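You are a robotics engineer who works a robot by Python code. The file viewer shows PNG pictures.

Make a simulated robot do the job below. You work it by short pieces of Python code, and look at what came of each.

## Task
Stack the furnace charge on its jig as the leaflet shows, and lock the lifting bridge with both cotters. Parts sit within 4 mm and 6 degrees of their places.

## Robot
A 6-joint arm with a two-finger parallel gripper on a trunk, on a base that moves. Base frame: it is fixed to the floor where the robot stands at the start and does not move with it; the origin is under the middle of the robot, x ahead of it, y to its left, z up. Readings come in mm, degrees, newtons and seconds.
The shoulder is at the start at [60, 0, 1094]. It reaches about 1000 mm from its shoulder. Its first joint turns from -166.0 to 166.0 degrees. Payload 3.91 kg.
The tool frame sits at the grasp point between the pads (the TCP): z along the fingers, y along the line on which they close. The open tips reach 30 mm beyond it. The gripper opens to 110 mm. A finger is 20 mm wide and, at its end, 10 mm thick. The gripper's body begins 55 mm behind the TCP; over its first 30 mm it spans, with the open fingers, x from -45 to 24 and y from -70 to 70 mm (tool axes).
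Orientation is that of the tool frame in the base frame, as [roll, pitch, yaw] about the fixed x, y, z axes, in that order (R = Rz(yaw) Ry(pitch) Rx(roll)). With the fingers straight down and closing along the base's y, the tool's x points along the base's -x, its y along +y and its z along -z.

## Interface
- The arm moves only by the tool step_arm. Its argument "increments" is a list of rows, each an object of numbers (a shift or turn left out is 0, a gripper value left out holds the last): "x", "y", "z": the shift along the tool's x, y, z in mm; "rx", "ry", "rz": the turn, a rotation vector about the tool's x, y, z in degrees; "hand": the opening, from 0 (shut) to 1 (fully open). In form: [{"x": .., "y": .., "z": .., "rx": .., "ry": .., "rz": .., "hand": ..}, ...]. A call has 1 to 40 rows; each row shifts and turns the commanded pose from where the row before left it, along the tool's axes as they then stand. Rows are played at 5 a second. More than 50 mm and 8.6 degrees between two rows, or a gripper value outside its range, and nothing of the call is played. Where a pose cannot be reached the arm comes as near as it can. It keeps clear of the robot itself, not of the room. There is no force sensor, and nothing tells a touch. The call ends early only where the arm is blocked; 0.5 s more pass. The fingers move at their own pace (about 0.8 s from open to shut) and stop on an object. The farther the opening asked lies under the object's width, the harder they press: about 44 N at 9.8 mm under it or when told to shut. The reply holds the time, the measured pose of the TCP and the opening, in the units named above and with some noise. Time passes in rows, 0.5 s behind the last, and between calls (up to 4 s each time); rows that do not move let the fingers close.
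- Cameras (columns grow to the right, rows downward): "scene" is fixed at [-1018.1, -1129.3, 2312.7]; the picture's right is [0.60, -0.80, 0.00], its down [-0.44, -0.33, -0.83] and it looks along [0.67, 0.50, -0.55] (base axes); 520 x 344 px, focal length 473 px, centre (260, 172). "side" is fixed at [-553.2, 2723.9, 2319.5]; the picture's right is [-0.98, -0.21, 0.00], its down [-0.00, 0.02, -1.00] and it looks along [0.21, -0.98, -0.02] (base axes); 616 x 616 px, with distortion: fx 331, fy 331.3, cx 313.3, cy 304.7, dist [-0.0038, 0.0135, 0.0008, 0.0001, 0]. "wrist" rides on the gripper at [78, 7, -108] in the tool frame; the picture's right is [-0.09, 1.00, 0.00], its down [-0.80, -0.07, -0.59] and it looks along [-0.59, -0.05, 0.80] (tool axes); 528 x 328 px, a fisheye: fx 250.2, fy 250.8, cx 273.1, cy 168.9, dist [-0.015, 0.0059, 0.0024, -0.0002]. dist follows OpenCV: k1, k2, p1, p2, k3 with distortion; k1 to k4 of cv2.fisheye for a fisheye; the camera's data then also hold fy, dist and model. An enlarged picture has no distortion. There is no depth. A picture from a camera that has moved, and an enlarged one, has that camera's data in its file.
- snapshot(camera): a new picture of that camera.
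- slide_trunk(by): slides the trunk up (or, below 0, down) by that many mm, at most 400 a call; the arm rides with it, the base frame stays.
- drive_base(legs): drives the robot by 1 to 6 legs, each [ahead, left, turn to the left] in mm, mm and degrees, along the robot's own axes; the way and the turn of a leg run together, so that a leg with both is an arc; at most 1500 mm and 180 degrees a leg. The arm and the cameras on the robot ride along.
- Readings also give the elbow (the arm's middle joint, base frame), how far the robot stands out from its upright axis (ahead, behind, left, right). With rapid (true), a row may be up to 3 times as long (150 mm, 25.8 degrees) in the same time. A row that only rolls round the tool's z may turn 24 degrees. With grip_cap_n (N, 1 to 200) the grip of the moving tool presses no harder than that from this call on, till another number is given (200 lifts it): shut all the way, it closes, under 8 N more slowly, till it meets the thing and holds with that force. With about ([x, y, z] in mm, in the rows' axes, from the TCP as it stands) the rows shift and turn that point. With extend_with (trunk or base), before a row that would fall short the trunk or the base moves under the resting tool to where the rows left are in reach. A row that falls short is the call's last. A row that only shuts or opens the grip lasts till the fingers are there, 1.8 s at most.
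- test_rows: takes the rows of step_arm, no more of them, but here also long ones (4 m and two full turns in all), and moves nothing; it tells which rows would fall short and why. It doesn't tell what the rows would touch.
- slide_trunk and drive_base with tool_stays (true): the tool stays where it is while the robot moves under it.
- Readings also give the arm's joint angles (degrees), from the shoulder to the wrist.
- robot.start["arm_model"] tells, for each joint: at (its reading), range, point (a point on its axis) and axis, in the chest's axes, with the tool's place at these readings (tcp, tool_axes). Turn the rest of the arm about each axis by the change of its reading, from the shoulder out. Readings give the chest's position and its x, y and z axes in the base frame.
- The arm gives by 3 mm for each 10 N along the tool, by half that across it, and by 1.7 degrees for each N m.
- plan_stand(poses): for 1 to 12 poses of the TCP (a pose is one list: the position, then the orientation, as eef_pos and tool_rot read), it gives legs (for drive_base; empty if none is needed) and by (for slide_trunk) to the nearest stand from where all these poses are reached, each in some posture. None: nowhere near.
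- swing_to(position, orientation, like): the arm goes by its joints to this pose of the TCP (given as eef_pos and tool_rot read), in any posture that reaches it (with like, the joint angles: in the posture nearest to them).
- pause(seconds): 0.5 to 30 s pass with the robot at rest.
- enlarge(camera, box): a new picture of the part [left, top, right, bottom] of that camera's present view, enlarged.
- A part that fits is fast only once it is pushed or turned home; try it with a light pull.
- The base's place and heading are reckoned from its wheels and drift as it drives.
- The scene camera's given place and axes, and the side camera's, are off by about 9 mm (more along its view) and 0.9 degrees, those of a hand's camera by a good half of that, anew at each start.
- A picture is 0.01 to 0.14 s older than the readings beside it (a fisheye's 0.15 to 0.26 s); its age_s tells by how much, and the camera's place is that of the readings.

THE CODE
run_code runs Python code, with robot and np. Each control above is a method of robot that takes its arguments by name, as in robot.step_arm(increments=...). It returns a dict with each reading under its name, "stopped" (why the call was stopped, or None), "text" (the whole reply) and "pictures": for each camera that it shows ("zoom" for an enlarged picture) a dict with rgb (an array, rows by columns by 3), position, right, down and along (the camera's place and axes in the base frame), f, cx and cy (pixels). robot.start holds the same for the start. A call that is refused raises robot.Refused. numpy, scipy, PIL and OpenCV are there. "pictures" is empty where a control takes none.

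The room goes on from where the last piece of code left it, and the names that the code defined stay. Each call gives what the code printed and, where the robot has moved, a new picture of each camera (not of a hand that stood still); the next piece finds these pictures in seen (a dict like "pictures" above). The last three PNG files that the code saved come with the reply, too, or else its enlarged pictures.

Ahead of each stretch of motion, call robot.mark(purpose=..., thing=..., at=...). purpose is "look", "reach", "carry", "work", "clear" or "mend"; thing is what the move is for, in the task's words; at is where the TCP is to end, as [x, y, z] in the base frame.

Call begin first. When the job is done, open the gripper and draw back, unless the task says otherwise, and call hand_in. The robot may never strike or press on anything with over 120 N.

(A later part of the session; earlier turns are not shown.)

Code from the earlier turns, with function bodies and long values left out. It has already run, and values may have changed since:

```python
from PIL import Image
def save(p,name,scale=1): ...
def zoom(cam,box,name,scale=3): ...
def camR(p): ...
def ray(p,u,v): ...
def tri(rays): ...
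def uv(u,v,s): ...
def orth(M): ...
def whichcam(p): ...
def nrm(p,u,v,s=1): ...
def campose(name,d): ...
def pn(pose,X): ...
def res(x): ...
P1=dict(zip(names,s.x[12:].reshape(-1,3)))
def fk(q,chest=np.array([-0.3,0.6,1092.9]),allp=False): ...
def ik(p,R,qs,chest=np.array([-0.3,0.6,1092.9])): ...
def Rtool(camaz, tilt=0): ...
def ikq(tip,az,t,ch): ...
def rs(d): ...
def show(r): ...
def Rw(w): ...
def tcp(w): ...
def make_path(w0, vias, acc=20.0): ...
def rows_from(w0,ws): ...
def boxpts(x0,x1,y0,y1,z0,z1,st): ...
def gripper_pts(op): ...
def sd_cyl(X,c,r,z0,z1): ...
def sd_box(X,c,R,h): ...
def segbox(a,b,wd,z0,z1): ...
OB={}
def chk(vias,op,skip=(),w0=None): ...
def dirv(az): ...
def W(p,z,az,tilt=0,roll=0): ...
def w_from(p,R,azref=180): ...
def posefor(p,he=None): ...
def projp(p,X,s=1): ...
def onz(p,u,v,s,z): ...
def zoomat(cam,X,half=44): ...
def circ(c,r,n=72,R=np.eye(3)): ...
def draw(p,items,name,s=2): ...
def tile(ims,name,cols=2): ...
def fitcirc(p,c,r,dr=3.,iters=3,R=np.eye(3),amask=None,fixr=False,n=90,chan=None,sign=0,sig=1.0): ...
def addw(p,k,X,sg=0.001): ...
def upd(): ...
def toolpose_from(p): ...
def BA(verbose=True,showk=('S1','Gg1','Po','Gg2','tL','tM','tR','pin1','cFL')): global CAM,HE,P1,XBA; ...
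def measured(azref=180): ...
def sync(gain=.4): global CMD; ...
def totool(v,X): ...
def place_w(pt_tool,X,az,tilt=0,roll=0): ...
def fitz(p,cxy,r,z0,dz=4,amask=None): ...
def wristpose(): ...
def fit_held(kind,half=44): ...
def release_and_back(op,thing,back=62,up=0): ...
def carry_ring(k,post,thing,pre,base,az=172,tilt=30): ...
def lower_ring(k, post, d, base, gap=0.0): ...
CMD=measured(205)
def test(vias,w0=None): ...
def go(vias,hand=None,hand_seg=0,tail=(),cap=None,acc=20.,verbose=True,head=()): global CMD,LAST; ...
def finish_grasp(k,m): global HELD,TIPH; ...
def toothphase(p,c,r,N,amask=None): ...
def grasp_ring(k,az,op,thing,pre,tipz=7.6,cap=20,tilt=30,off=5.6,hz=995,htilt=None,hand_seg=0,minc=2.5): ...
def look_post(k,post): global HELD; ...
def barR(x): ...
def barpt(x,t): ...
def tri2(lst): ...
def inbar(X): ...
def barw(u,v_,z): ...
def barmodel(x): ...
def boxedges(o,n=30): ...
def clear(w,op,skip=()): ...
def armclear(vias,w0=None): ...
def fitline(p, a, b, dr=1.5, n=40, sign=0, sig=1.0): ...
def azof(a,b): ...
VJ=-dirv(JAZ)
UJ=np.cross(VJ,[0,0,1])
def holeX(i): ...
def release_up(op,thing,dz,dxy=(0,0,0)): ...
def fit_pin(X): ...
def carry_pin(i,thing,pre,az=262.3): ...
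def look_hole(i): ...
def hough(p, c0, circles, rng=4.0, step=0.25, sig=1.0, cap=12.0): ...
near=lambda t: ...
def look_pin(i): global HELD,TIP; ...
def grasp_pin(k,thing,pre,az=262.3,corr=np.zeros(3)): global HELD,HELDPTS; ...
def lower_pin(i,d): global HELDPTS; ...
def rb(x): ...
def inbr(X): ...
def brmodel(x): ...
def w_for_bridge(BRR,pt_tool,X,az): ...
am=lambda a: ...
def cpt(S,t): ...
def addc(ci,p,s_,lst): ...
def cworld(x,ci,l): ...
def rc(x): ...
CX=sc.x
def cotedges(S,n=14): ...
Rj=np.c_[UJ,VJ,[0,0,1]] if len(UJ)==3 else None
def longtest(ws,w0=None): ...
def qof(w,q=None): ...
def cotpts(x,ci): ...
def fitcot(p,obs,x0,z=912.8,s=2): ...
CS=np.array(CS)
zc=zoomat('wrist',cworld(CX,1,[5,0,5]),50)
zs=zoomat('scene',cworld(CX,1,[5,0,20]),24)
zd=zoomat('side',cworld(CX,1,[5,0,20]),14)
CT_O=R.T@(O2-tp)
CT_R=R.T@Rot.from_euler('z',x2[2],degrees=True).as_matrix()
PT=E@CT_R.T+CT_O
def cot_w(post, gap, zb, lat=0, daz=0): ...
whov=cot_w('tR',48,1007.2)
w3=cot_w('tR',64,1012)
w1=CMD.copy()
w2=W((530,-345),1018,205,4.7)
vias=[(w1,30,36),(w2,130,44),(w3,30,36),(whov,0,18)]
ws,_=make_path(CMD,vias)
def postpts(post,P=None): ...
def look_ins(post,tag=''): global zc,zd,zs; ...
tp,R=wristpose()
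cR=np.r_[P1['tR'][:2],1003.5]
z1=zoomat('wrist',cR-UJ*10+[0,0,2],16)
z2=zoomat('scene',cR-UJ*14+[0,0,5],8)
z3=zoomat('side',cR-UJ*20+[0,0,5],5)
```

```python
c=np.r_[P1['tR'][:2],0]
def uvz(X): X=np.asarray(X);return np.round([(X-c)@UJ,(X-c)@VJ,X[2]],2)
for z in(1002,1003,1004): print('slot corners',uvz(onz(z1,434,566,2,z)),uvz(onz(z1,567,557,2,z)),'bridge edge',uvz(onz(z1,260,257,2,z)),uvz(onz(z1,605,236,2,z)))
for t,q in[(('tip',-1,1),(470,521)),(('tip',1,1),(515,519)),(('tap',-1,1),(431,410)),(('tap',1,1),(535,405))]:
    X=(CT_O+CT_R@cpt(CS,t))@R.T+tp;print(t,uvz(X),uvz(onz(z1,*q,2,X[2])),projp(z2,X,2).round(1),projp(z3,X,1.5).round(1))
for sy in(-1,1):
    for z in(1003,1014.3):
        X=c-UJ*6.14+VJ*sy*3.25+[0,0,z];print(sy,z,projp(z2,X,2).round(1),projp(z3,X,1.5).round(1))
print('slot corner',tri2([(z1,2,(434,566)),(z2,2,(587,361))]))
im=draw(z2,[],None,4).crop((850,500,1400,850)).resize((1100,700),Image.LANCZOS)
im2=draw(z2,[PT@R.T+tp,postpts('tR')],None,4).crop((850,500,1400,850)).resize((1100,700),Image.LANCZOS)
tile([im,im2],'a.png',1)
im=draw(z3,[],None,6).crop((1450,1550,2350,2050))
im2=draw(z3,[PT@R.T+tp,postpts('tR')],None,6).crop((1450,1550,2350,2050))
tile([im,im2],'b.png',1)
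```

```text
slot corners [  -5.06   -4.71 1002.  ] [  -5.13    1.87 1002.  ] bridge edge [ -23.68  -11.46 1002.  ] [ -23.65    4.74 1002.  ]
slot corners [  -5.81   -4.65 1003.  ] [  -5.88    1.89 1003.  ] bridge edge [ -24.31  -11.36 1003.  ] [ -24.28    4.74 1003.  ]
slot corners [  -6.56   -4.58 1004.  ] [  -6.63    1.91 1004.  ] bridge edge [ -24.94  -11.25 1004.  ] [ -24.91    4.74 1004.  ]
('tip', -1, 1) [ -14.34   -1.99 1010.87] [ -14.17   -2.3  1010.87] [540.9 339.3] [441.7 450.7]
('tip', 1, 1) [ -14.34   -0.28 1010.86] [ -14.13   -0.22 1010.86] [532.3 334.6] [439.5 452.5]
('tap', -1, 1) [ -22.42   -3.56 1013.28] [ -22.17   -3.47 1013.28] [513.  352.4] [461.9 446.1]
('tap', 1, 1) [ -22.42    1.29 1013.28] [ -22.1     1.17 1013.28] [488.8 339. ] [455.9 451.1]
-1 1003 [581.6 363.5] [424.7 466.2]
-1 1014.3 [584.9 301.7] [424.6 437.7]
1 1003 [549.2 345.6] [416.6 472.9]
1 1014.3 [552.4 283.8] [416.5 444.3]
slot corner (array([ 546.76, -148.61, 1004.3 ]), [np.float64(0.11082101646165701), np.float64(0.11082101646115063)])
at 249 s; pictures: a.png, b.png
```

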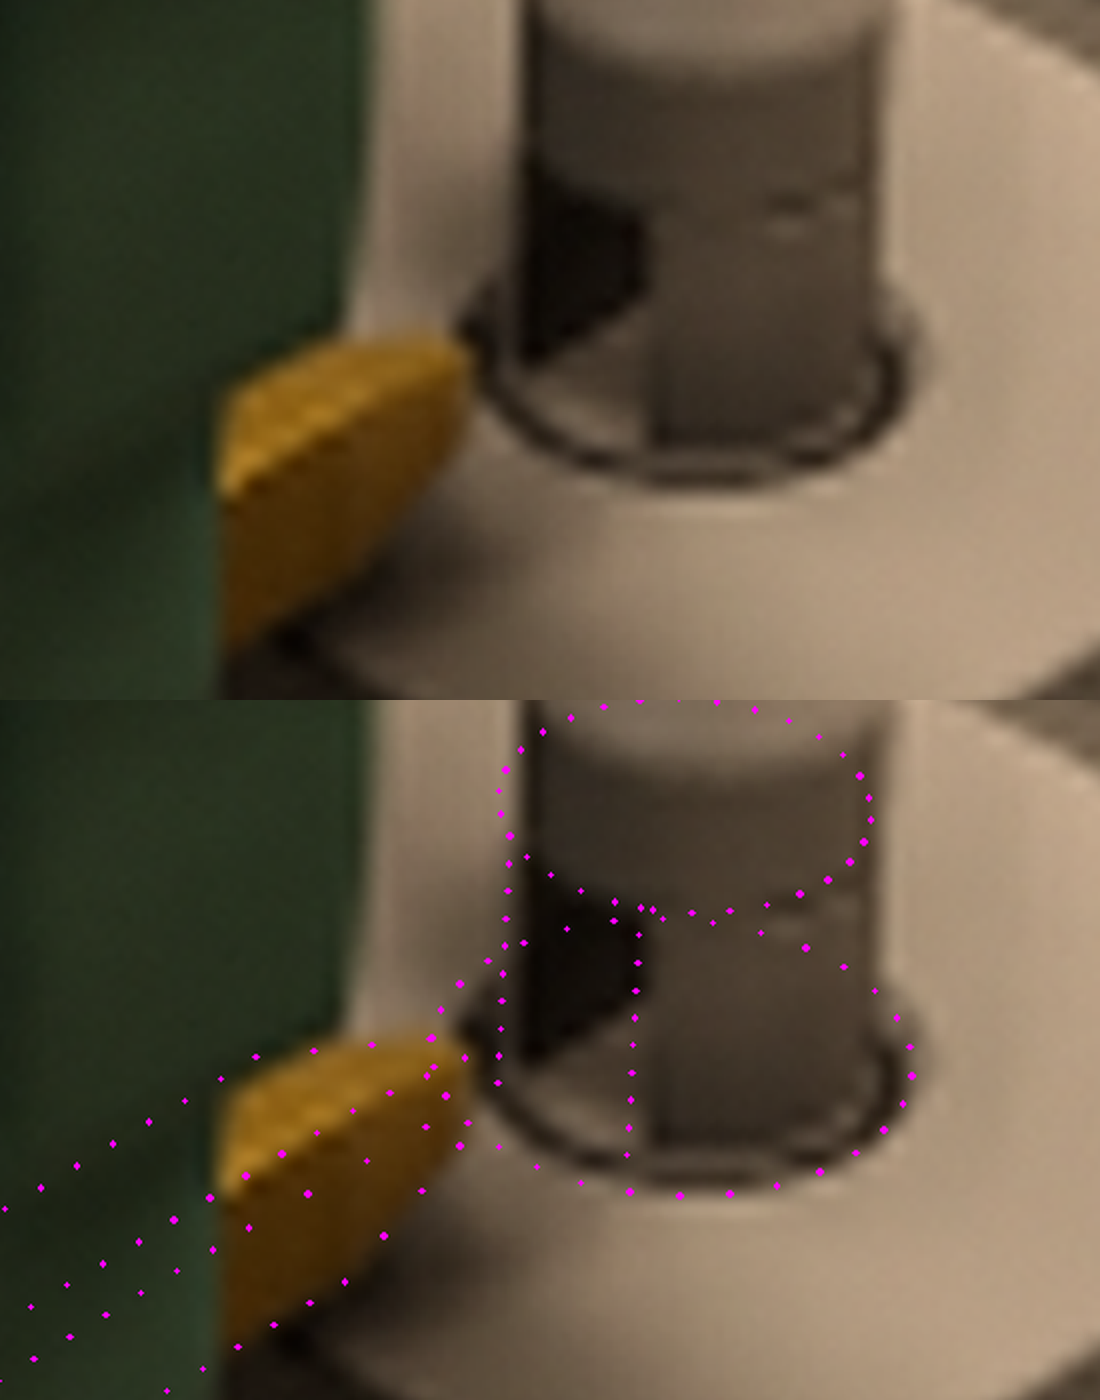

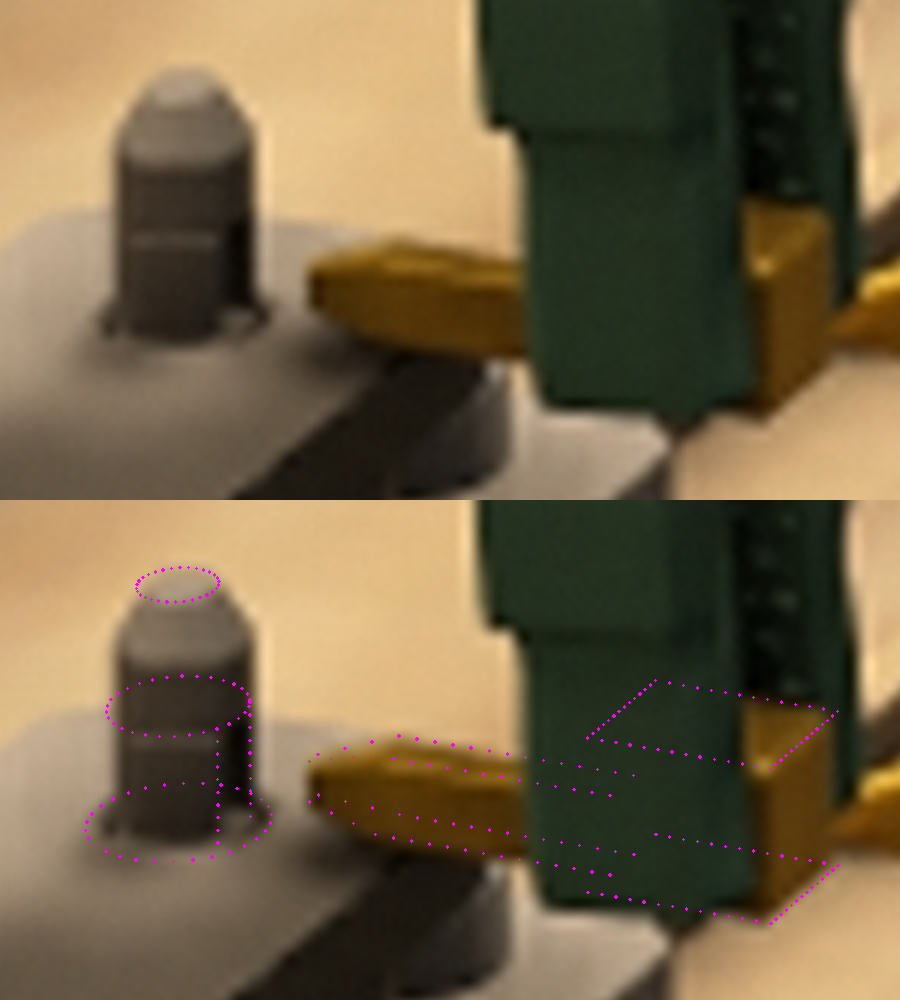

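```python
w=CMD.copy();w[:3]+=UJ*20+VJ*-0.15+[0,0,-0.6]
go([(w,0,9)])
look_ins('tR')
```

```text
3 rows; t 249.6 cmd [ 517.69 -140.33 1009.42  172.34    4.72    0.06] err [ 1.59 -0.55 -1.36  0.07 -0.08  0.09] grip 12.7 q [4.0, 25.2, 0.0, 102.7, 0.1, 56.6, 3.7] chest z 1093.8
cotter origin u,v,z -26.63 -0.73 1005.52 view [ 518.97 -141.1  1008.32  172.41    4.64    0.15]
at 250 s; pictures: scene, wrist, side, a.png, b.png, c.png
```

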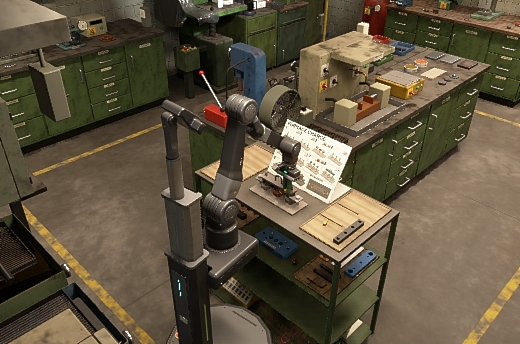

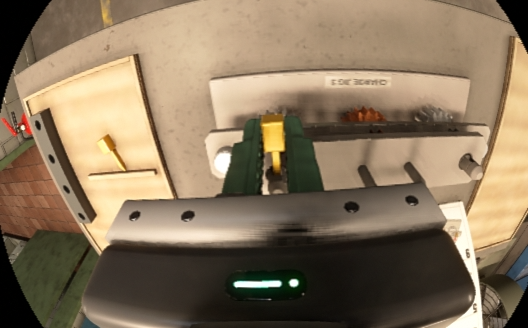

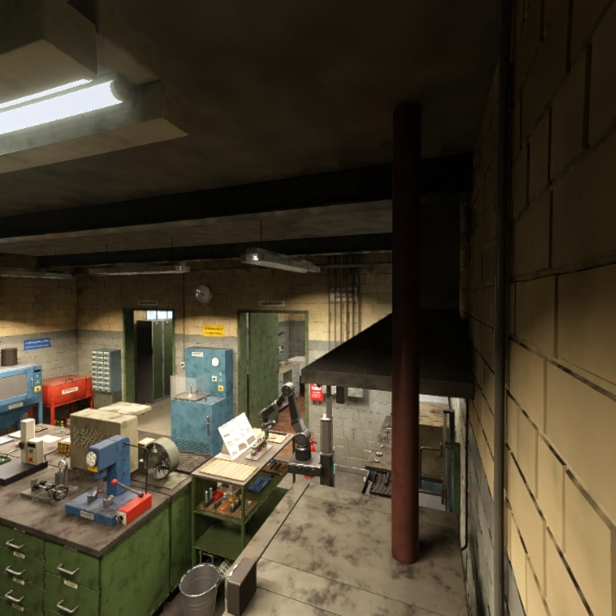

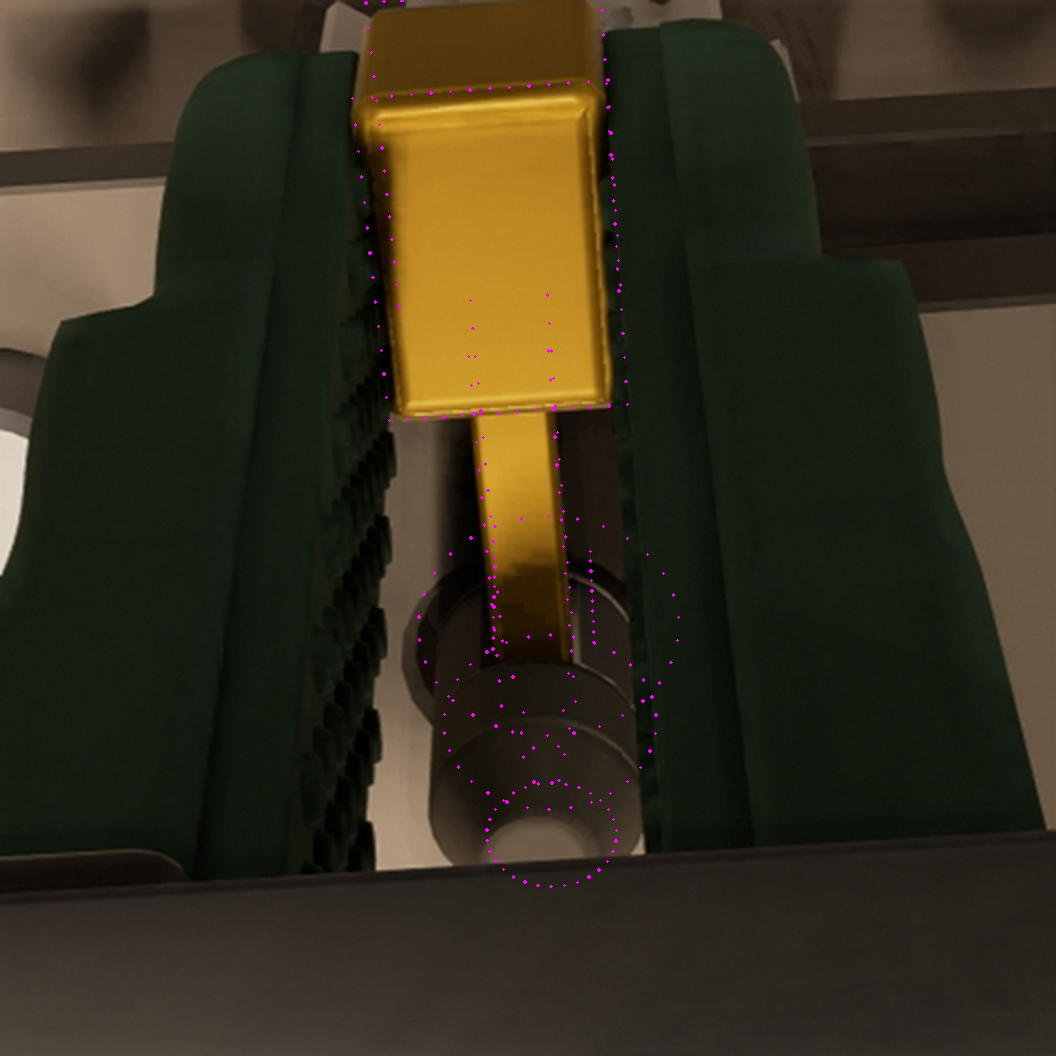

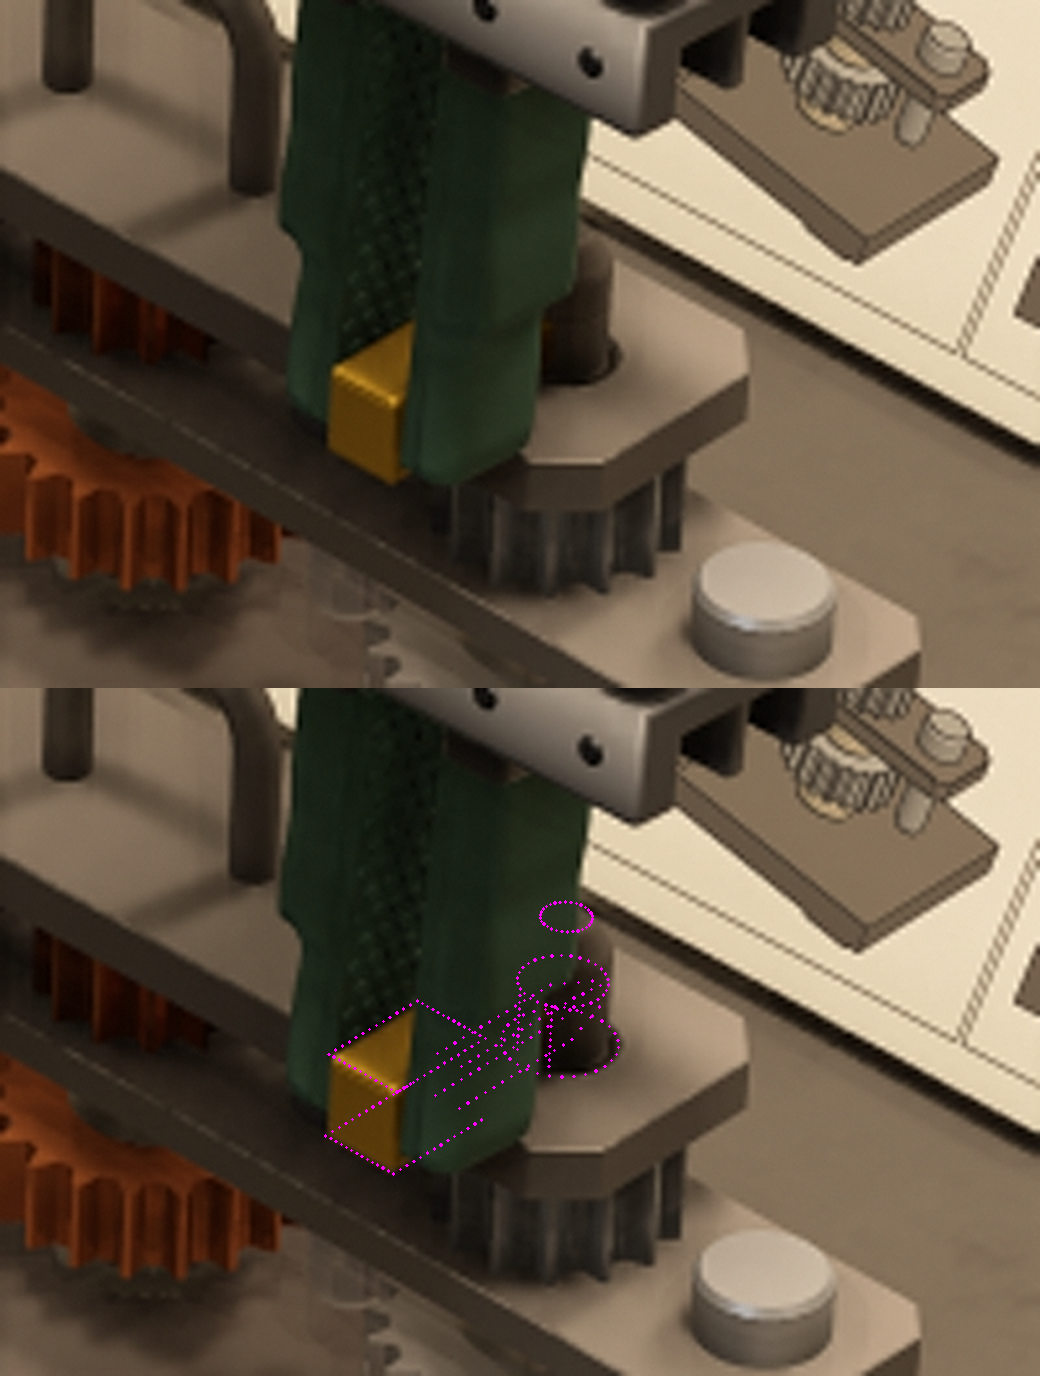

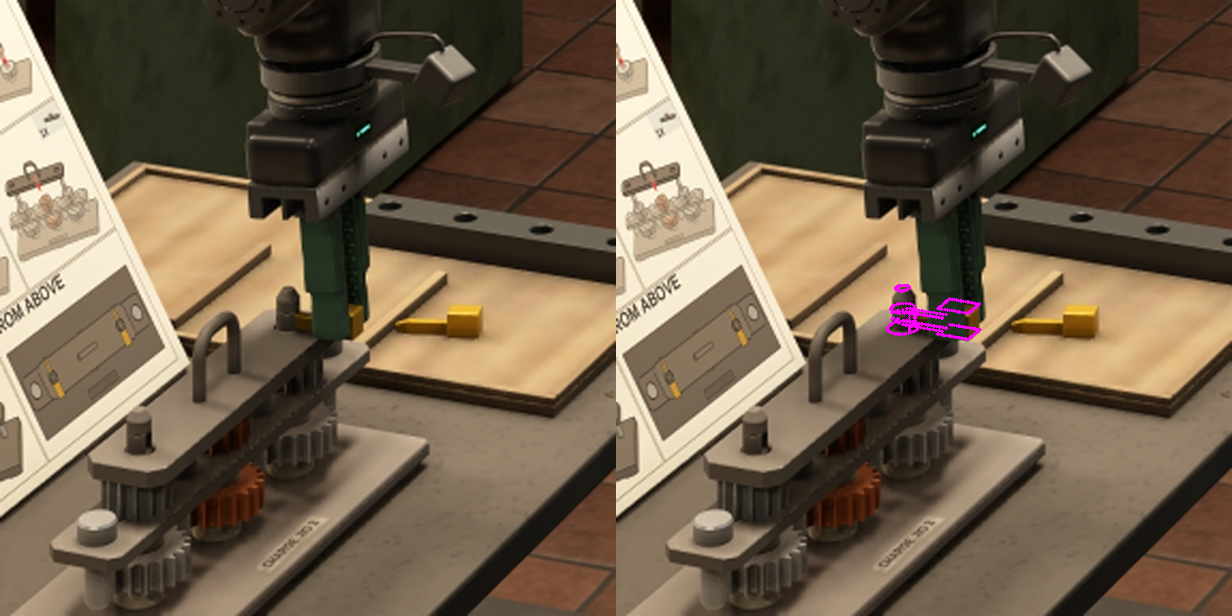

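```python
def incot(p,u,v,s,h):
    tp,R=toolpose_from(p);o,Rc=posefor(p);d=Rc.T@np.r_[nrm(p,u,v,s),1]
    o=CT_R.T@(R.T@(o-tp)-CT_O);d=CT_R.T@R.T@d;return (o+d*(h-o[2])/d[2]).round(2)
tp,R=wristpose()
z1=zoomat('wrist',(CT_O+CT_R@np.array([18,0,9]))@R.T+tp,16);im=np.asarray(z1['rgb']).astype(float)
Image.fromarray(np.clip((im/255)**.6*255,0,255).astype(np.uint8)).resize((1056,1056),Image.LANCZOS).save('a.png')
for h in(8.5,9,9.5,10): print(h,incot(zc,530,658,2,h))
```

```text
8.5 [21.54 -0.26  8.5 ]
9 [21.21 -0.23  9.  ]
9.5 [20.89 -0.21  9.5 ]
10 [20.56 -0.19 10.  ]
at 250 s; pictures: a.png
```

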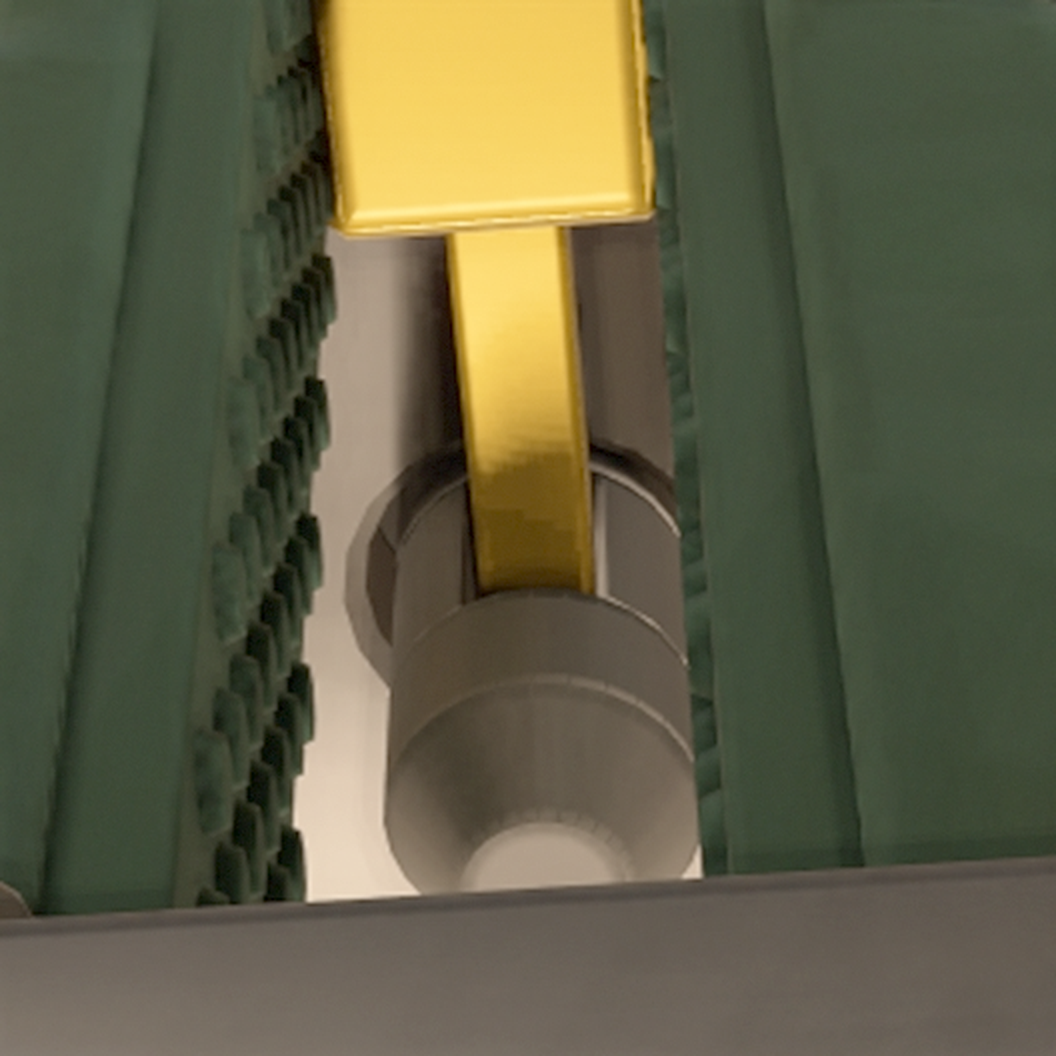

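```python
w=CMD.copy();w[:3]+=UJ*20.9+[0,0,-0.5]
go([(w,0,9)])
look_ins('tR')
tp,R=wristpose()
z1=zoomat('wrist',(CT_O+CT_R@np.array([4,0,12]))@R.T+tp,24);im=np.asarray(z1['rgb']).astype(float)
Image.fromarray(np.clip((im/255)**.6*255,0,255).astype(np.uint8)).resize((1056,1056),Image.LANCZOS).save('a.png')
```

```text
3 rows; t 250.6 cmd [ 538.4  -143.14 1008.92  172.34    4.72    0.06] err [ 1.01 -0.87 -1.48  0.01  0.07  0.25] grip 12.7 q [4.3, 27.4, 0.0, 99.4, 0.0, 58.0, 3.5] chest z 1093.8
cotter origin u,v,z -5.28 -0.87 1004.43 view [ 540.12 -144.09 1007.26  172.36    4.79    0.31]
at 251 s; pictures: scene, wrist, side, b.png, c.png, a.png
```

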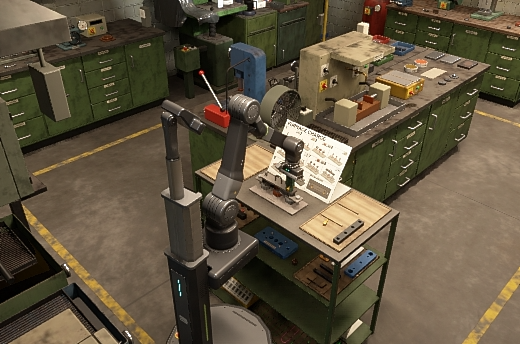

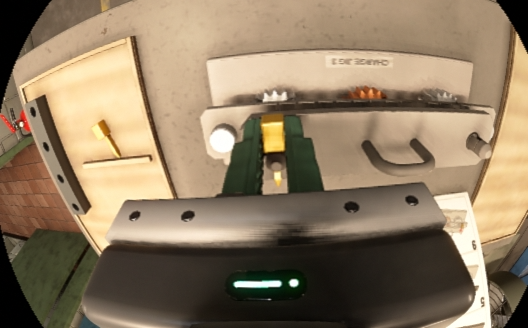

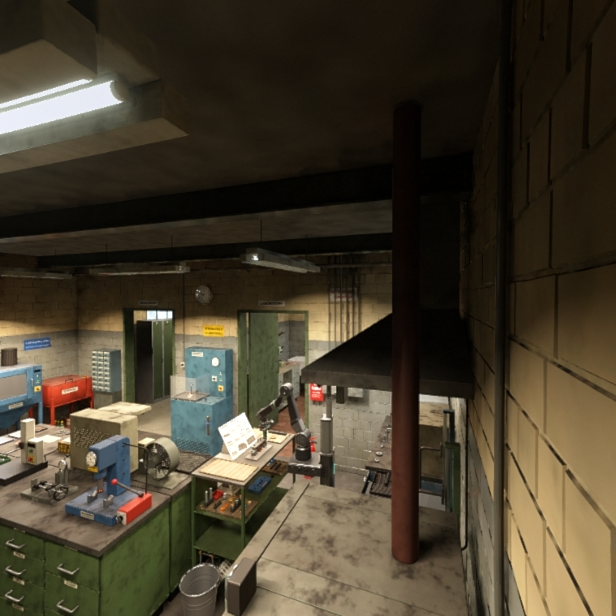

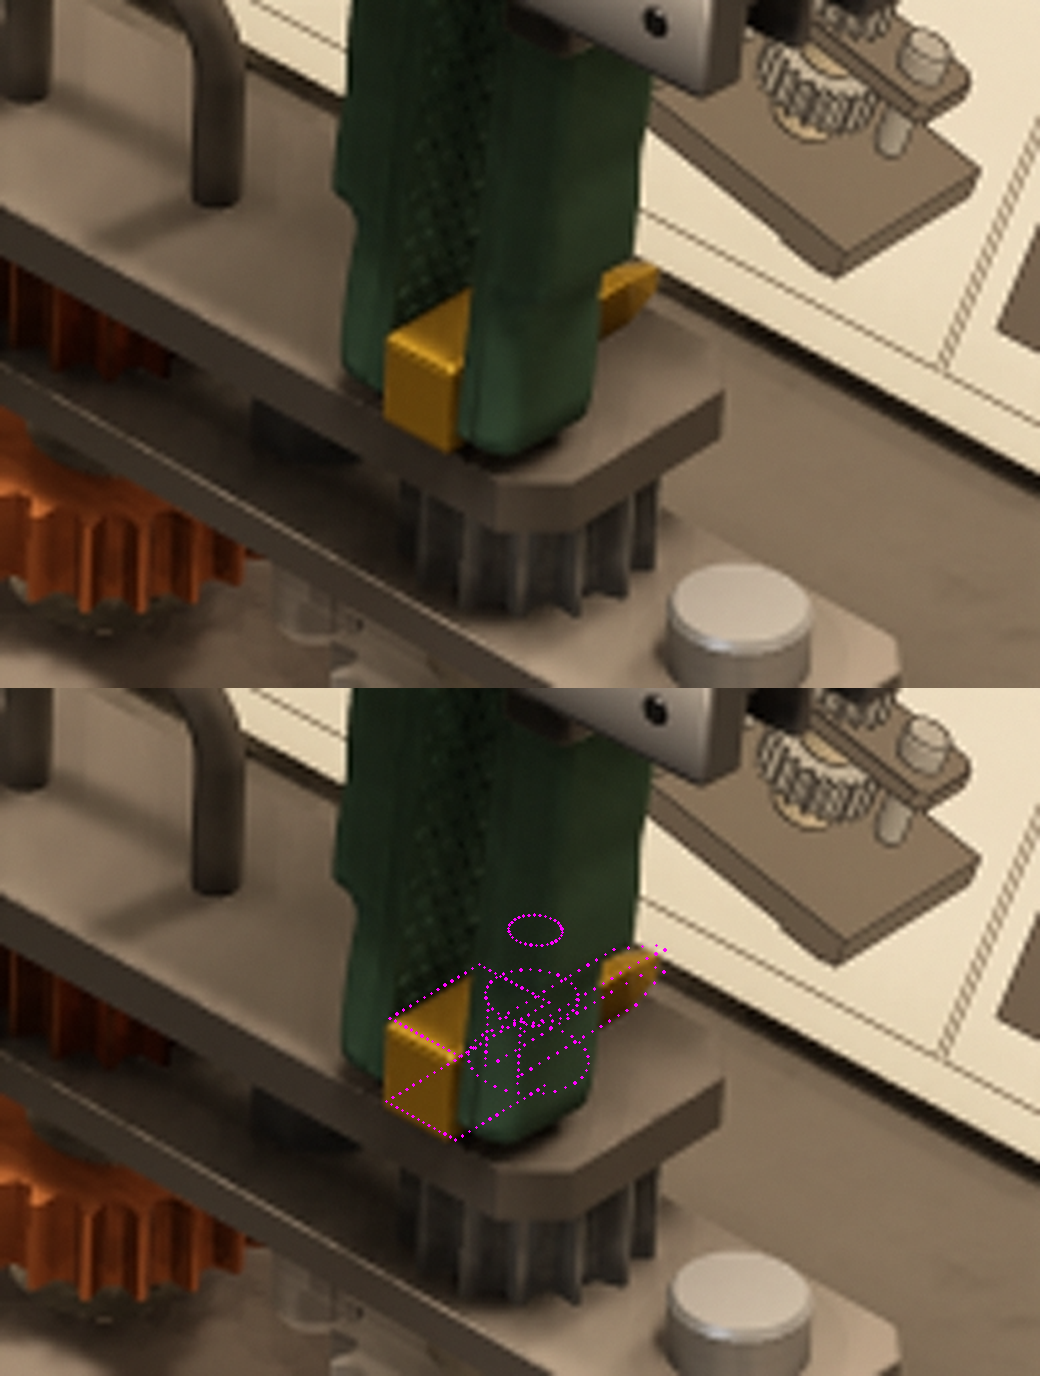

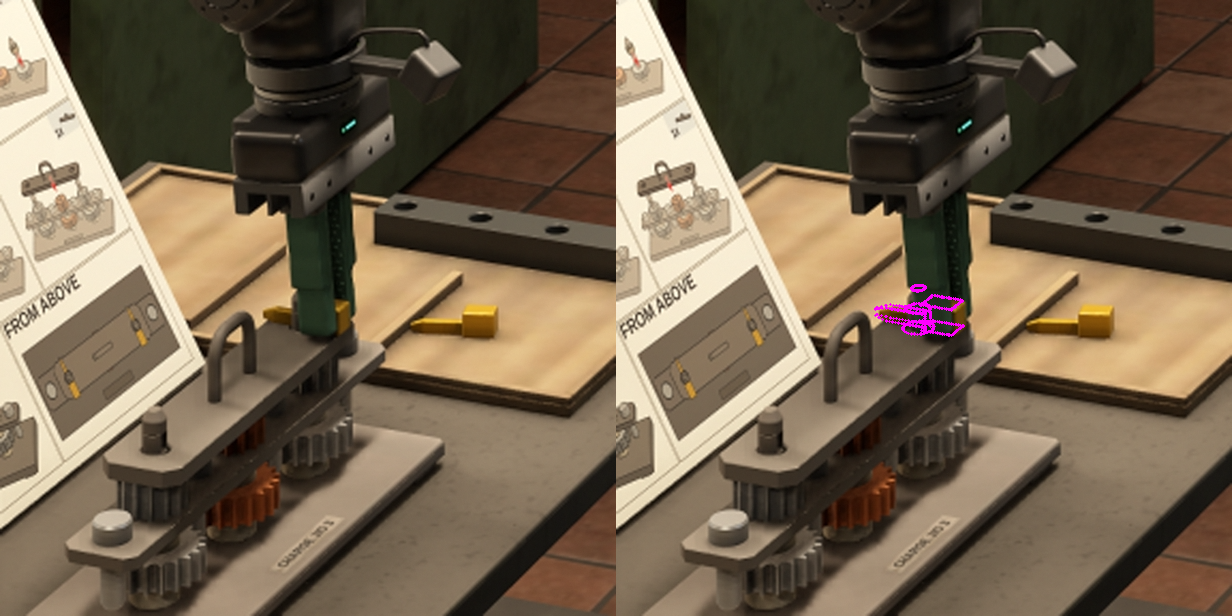

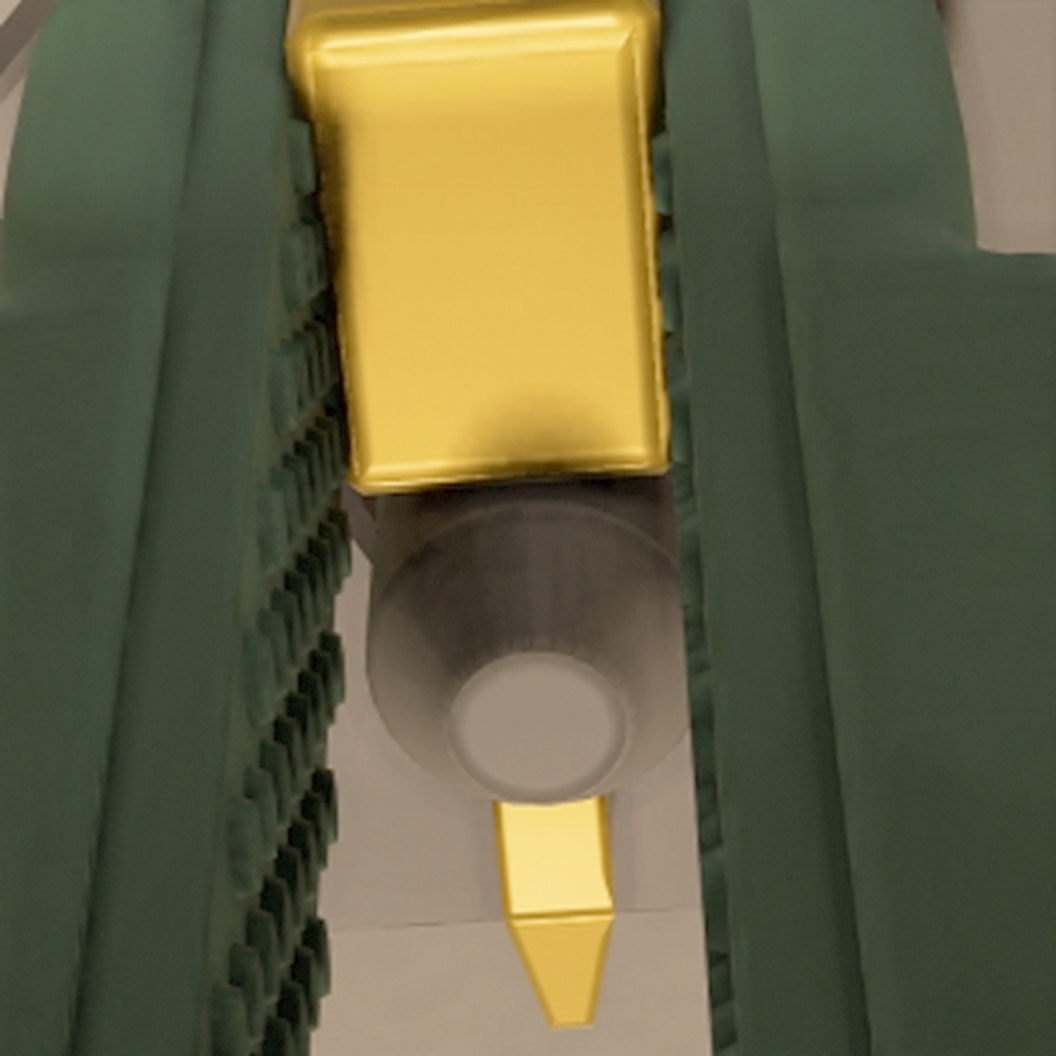

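```python
for h in(21,22,23): print(h,incot(z1,539,725,2,h),'cone base',incot(z1,530,500,2,h-6.3),incot(z1,368,660,2,h-6.3))
print('head edge',incot(z1,510,485,2,15.17),'taper',incot(z1,560,917,2,7.65))
print('bridge back edge',[incot(z1,420,924,2,h) for h in(-.5,-1.5,-2.5)])
```

```text
21 [ 7.73  0.29 21.  ] cone base [ 1.11  0.43 14.7 ] [ 7.99 -6.71 14.7 ]
22 [ 7.12  0.33 22.  ] cone base [ 0.57  0.47 15.7 ] [ 7.4  -6.62 15.7 ]
23 [ 6.5   0.37 23.  ] cone base [ 0.03  0.51 16.7 ] [ 6.81 -6.52 16.7 ]
head edge [ 0.13 -0.29 15.17] taper [26.06 -0.11  7.65]
bridge back edge [array([31.56, -7.07, -0.5 ]), array([32.24, -7.16, -1.5 ]), array([32.93, -7.24, -2.5 ])]
at 251 s; pictures: none, as the robot has not moved
```

```python
w=CMD.copy();w[:3]+=UJ*0.9+[0,0,-0.6]
go([(w,0,9)])
tp,R=wristpose()
z1=zoomat('wrist',(CT_O+CT_R@np.array([4,0,12]))@R.T+tp,24);im=np.asarray(z1['rgb']).astype(float)
Image.fromarray(np.clip((im/255)**.6*255,0,255).astype(np.uint8)).resize((1056,1056),Image.LANCZOS).save('a.png')
HELDPTS=np.zeros((0,3))
OB['cotR']=('box',np.r_[P1['tR'][:2],1011.]-UJ*0,Rj,np.array([27.5,7,8]))
release_up(32,'cotter',30,-UJ*3)
c=np.r_[P1['tR'][:2],1010.]
zc=zoomat('wrist',c,44);save(zc,'b.png',2)
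zs=zoomat('scene',c,16);zd=zoomat('side',c,11);tile([draw(zs,[],None,2),draw(zd,[],None,1)],'c.png',1)
```

```text
1 rows; t 250.9 cmd [ 539.29 -143.26 1008.32  172.34    4.72    0.06] err [ 0.14 -0.68 -0.86  0.04  0.13  0.22] grip 12.7 q [4.3, 27.4, 0.0, 99.4, 0.1, 58.0, 3.4] chest z 1093.8
4 rows; t 252.5 cmd [ 536.36 -143.06 1038.06  172.36    4.76    0.12] err [ 0.25 -0.94 -0.9  -0.   -0.23 -0.34] grip 31.6 q [4.6, 24.1, 0.0, 97.9, 0.4, 62.4, 2.9] chest z 1093.8
at 253 s; pictures: scene, wrist, side, a.png, b.png, c.png
```

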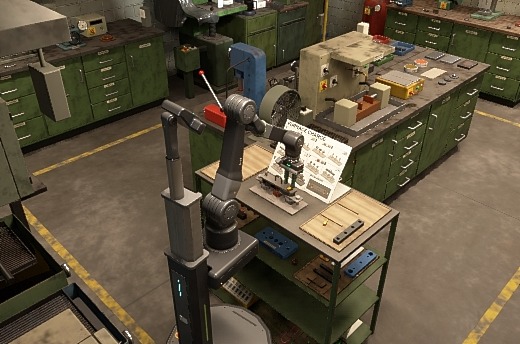

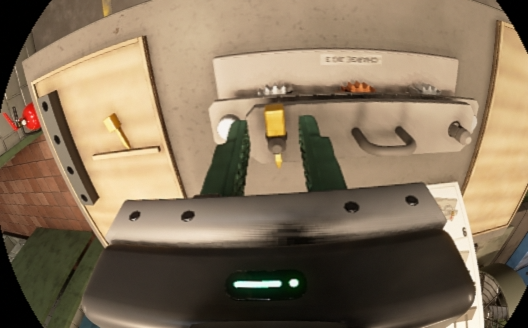

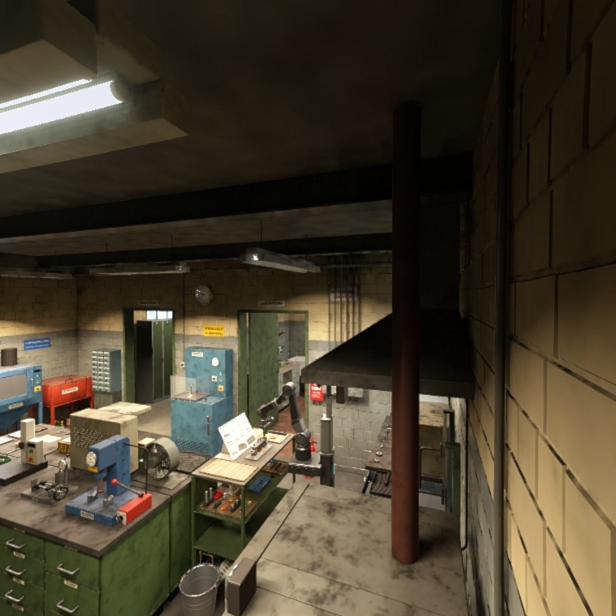

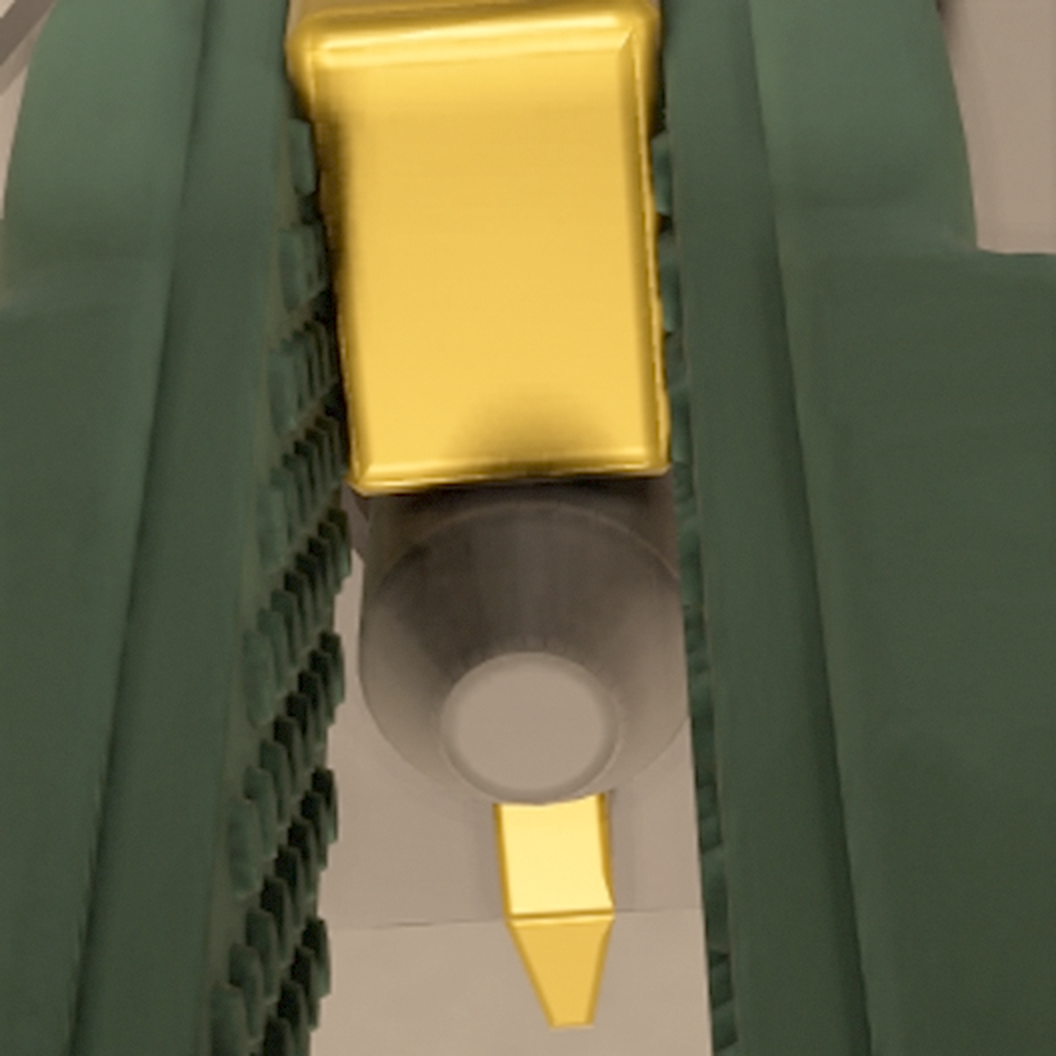

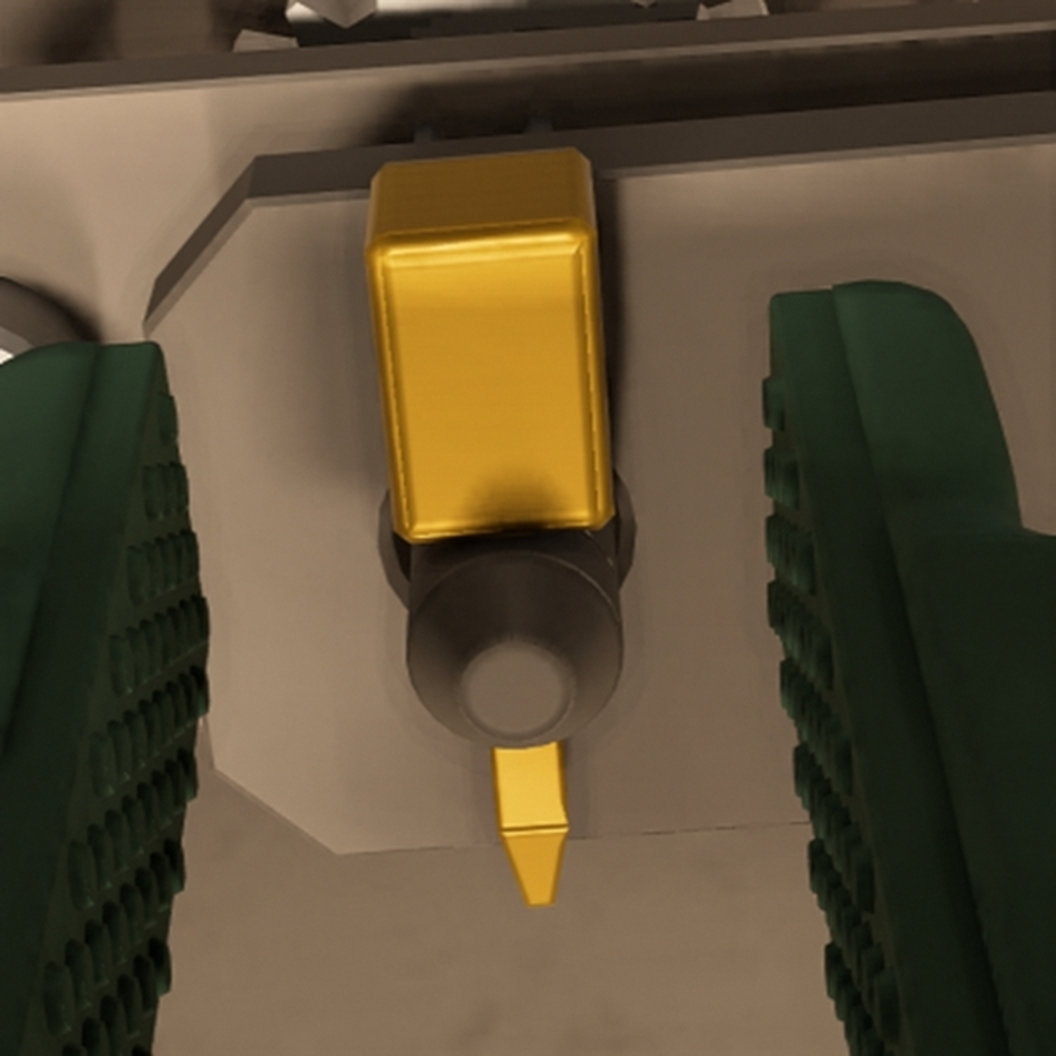

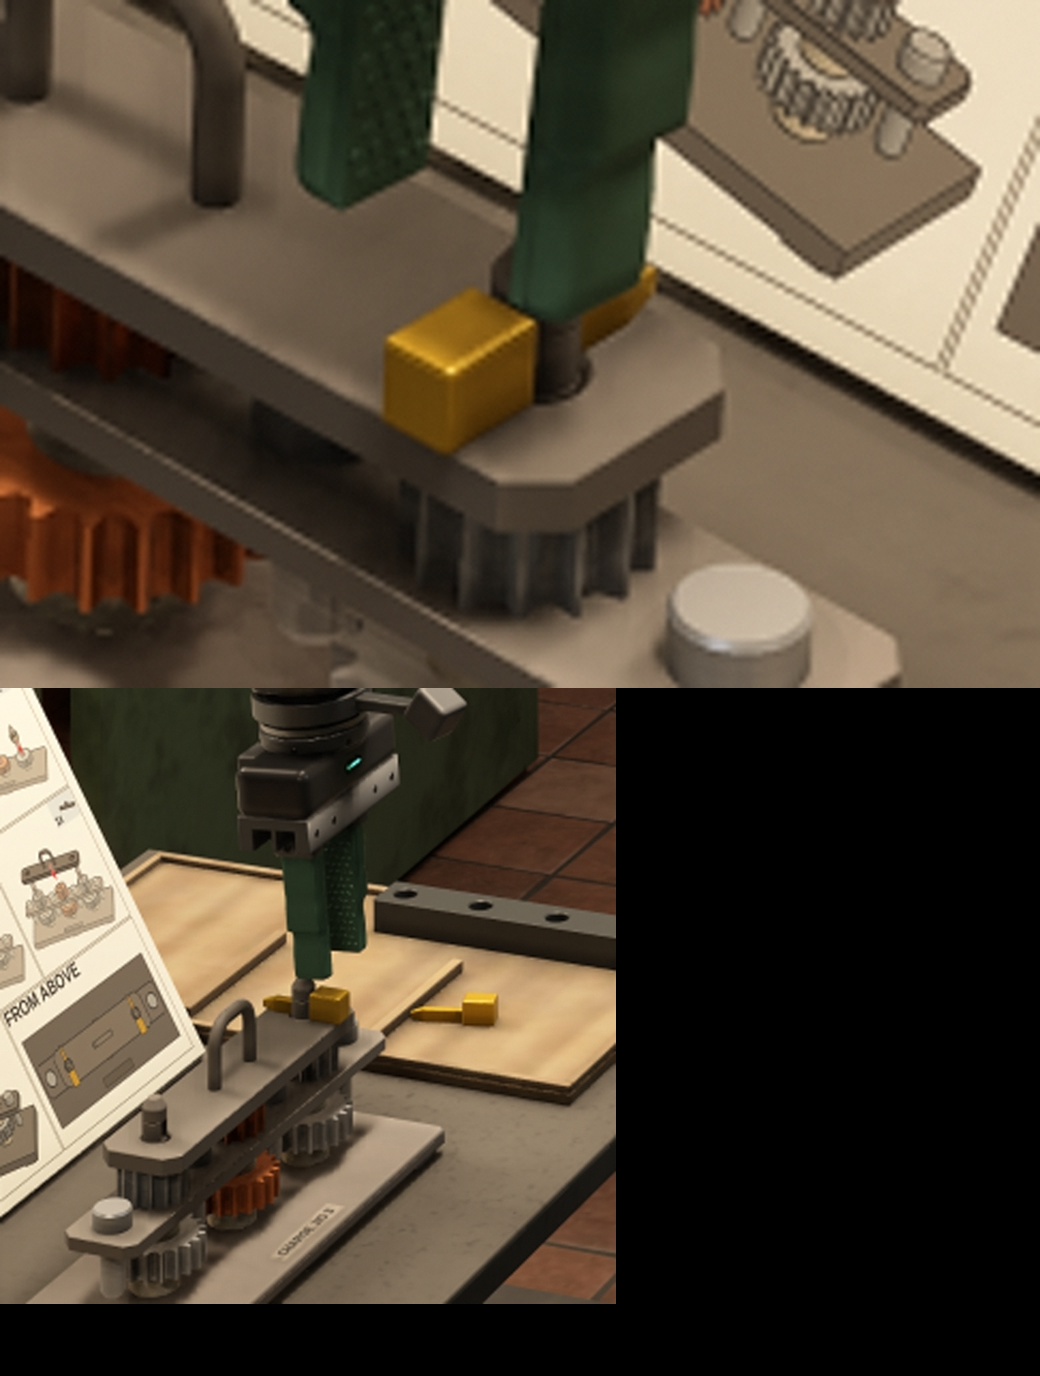

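```python
zc=zoomat('wrist',cworld(CX,0,[5,0,5]),24);draw(zc,[cotpts(CX,0)],'a.png',2)
zs=zoomat('scene',cworld(CX,0,[5,0,10]),16);draw(zs,[cotpts(CX,0)],'b.png',2)
```

```text
at 253 s; pictures: a.png, b.png
```

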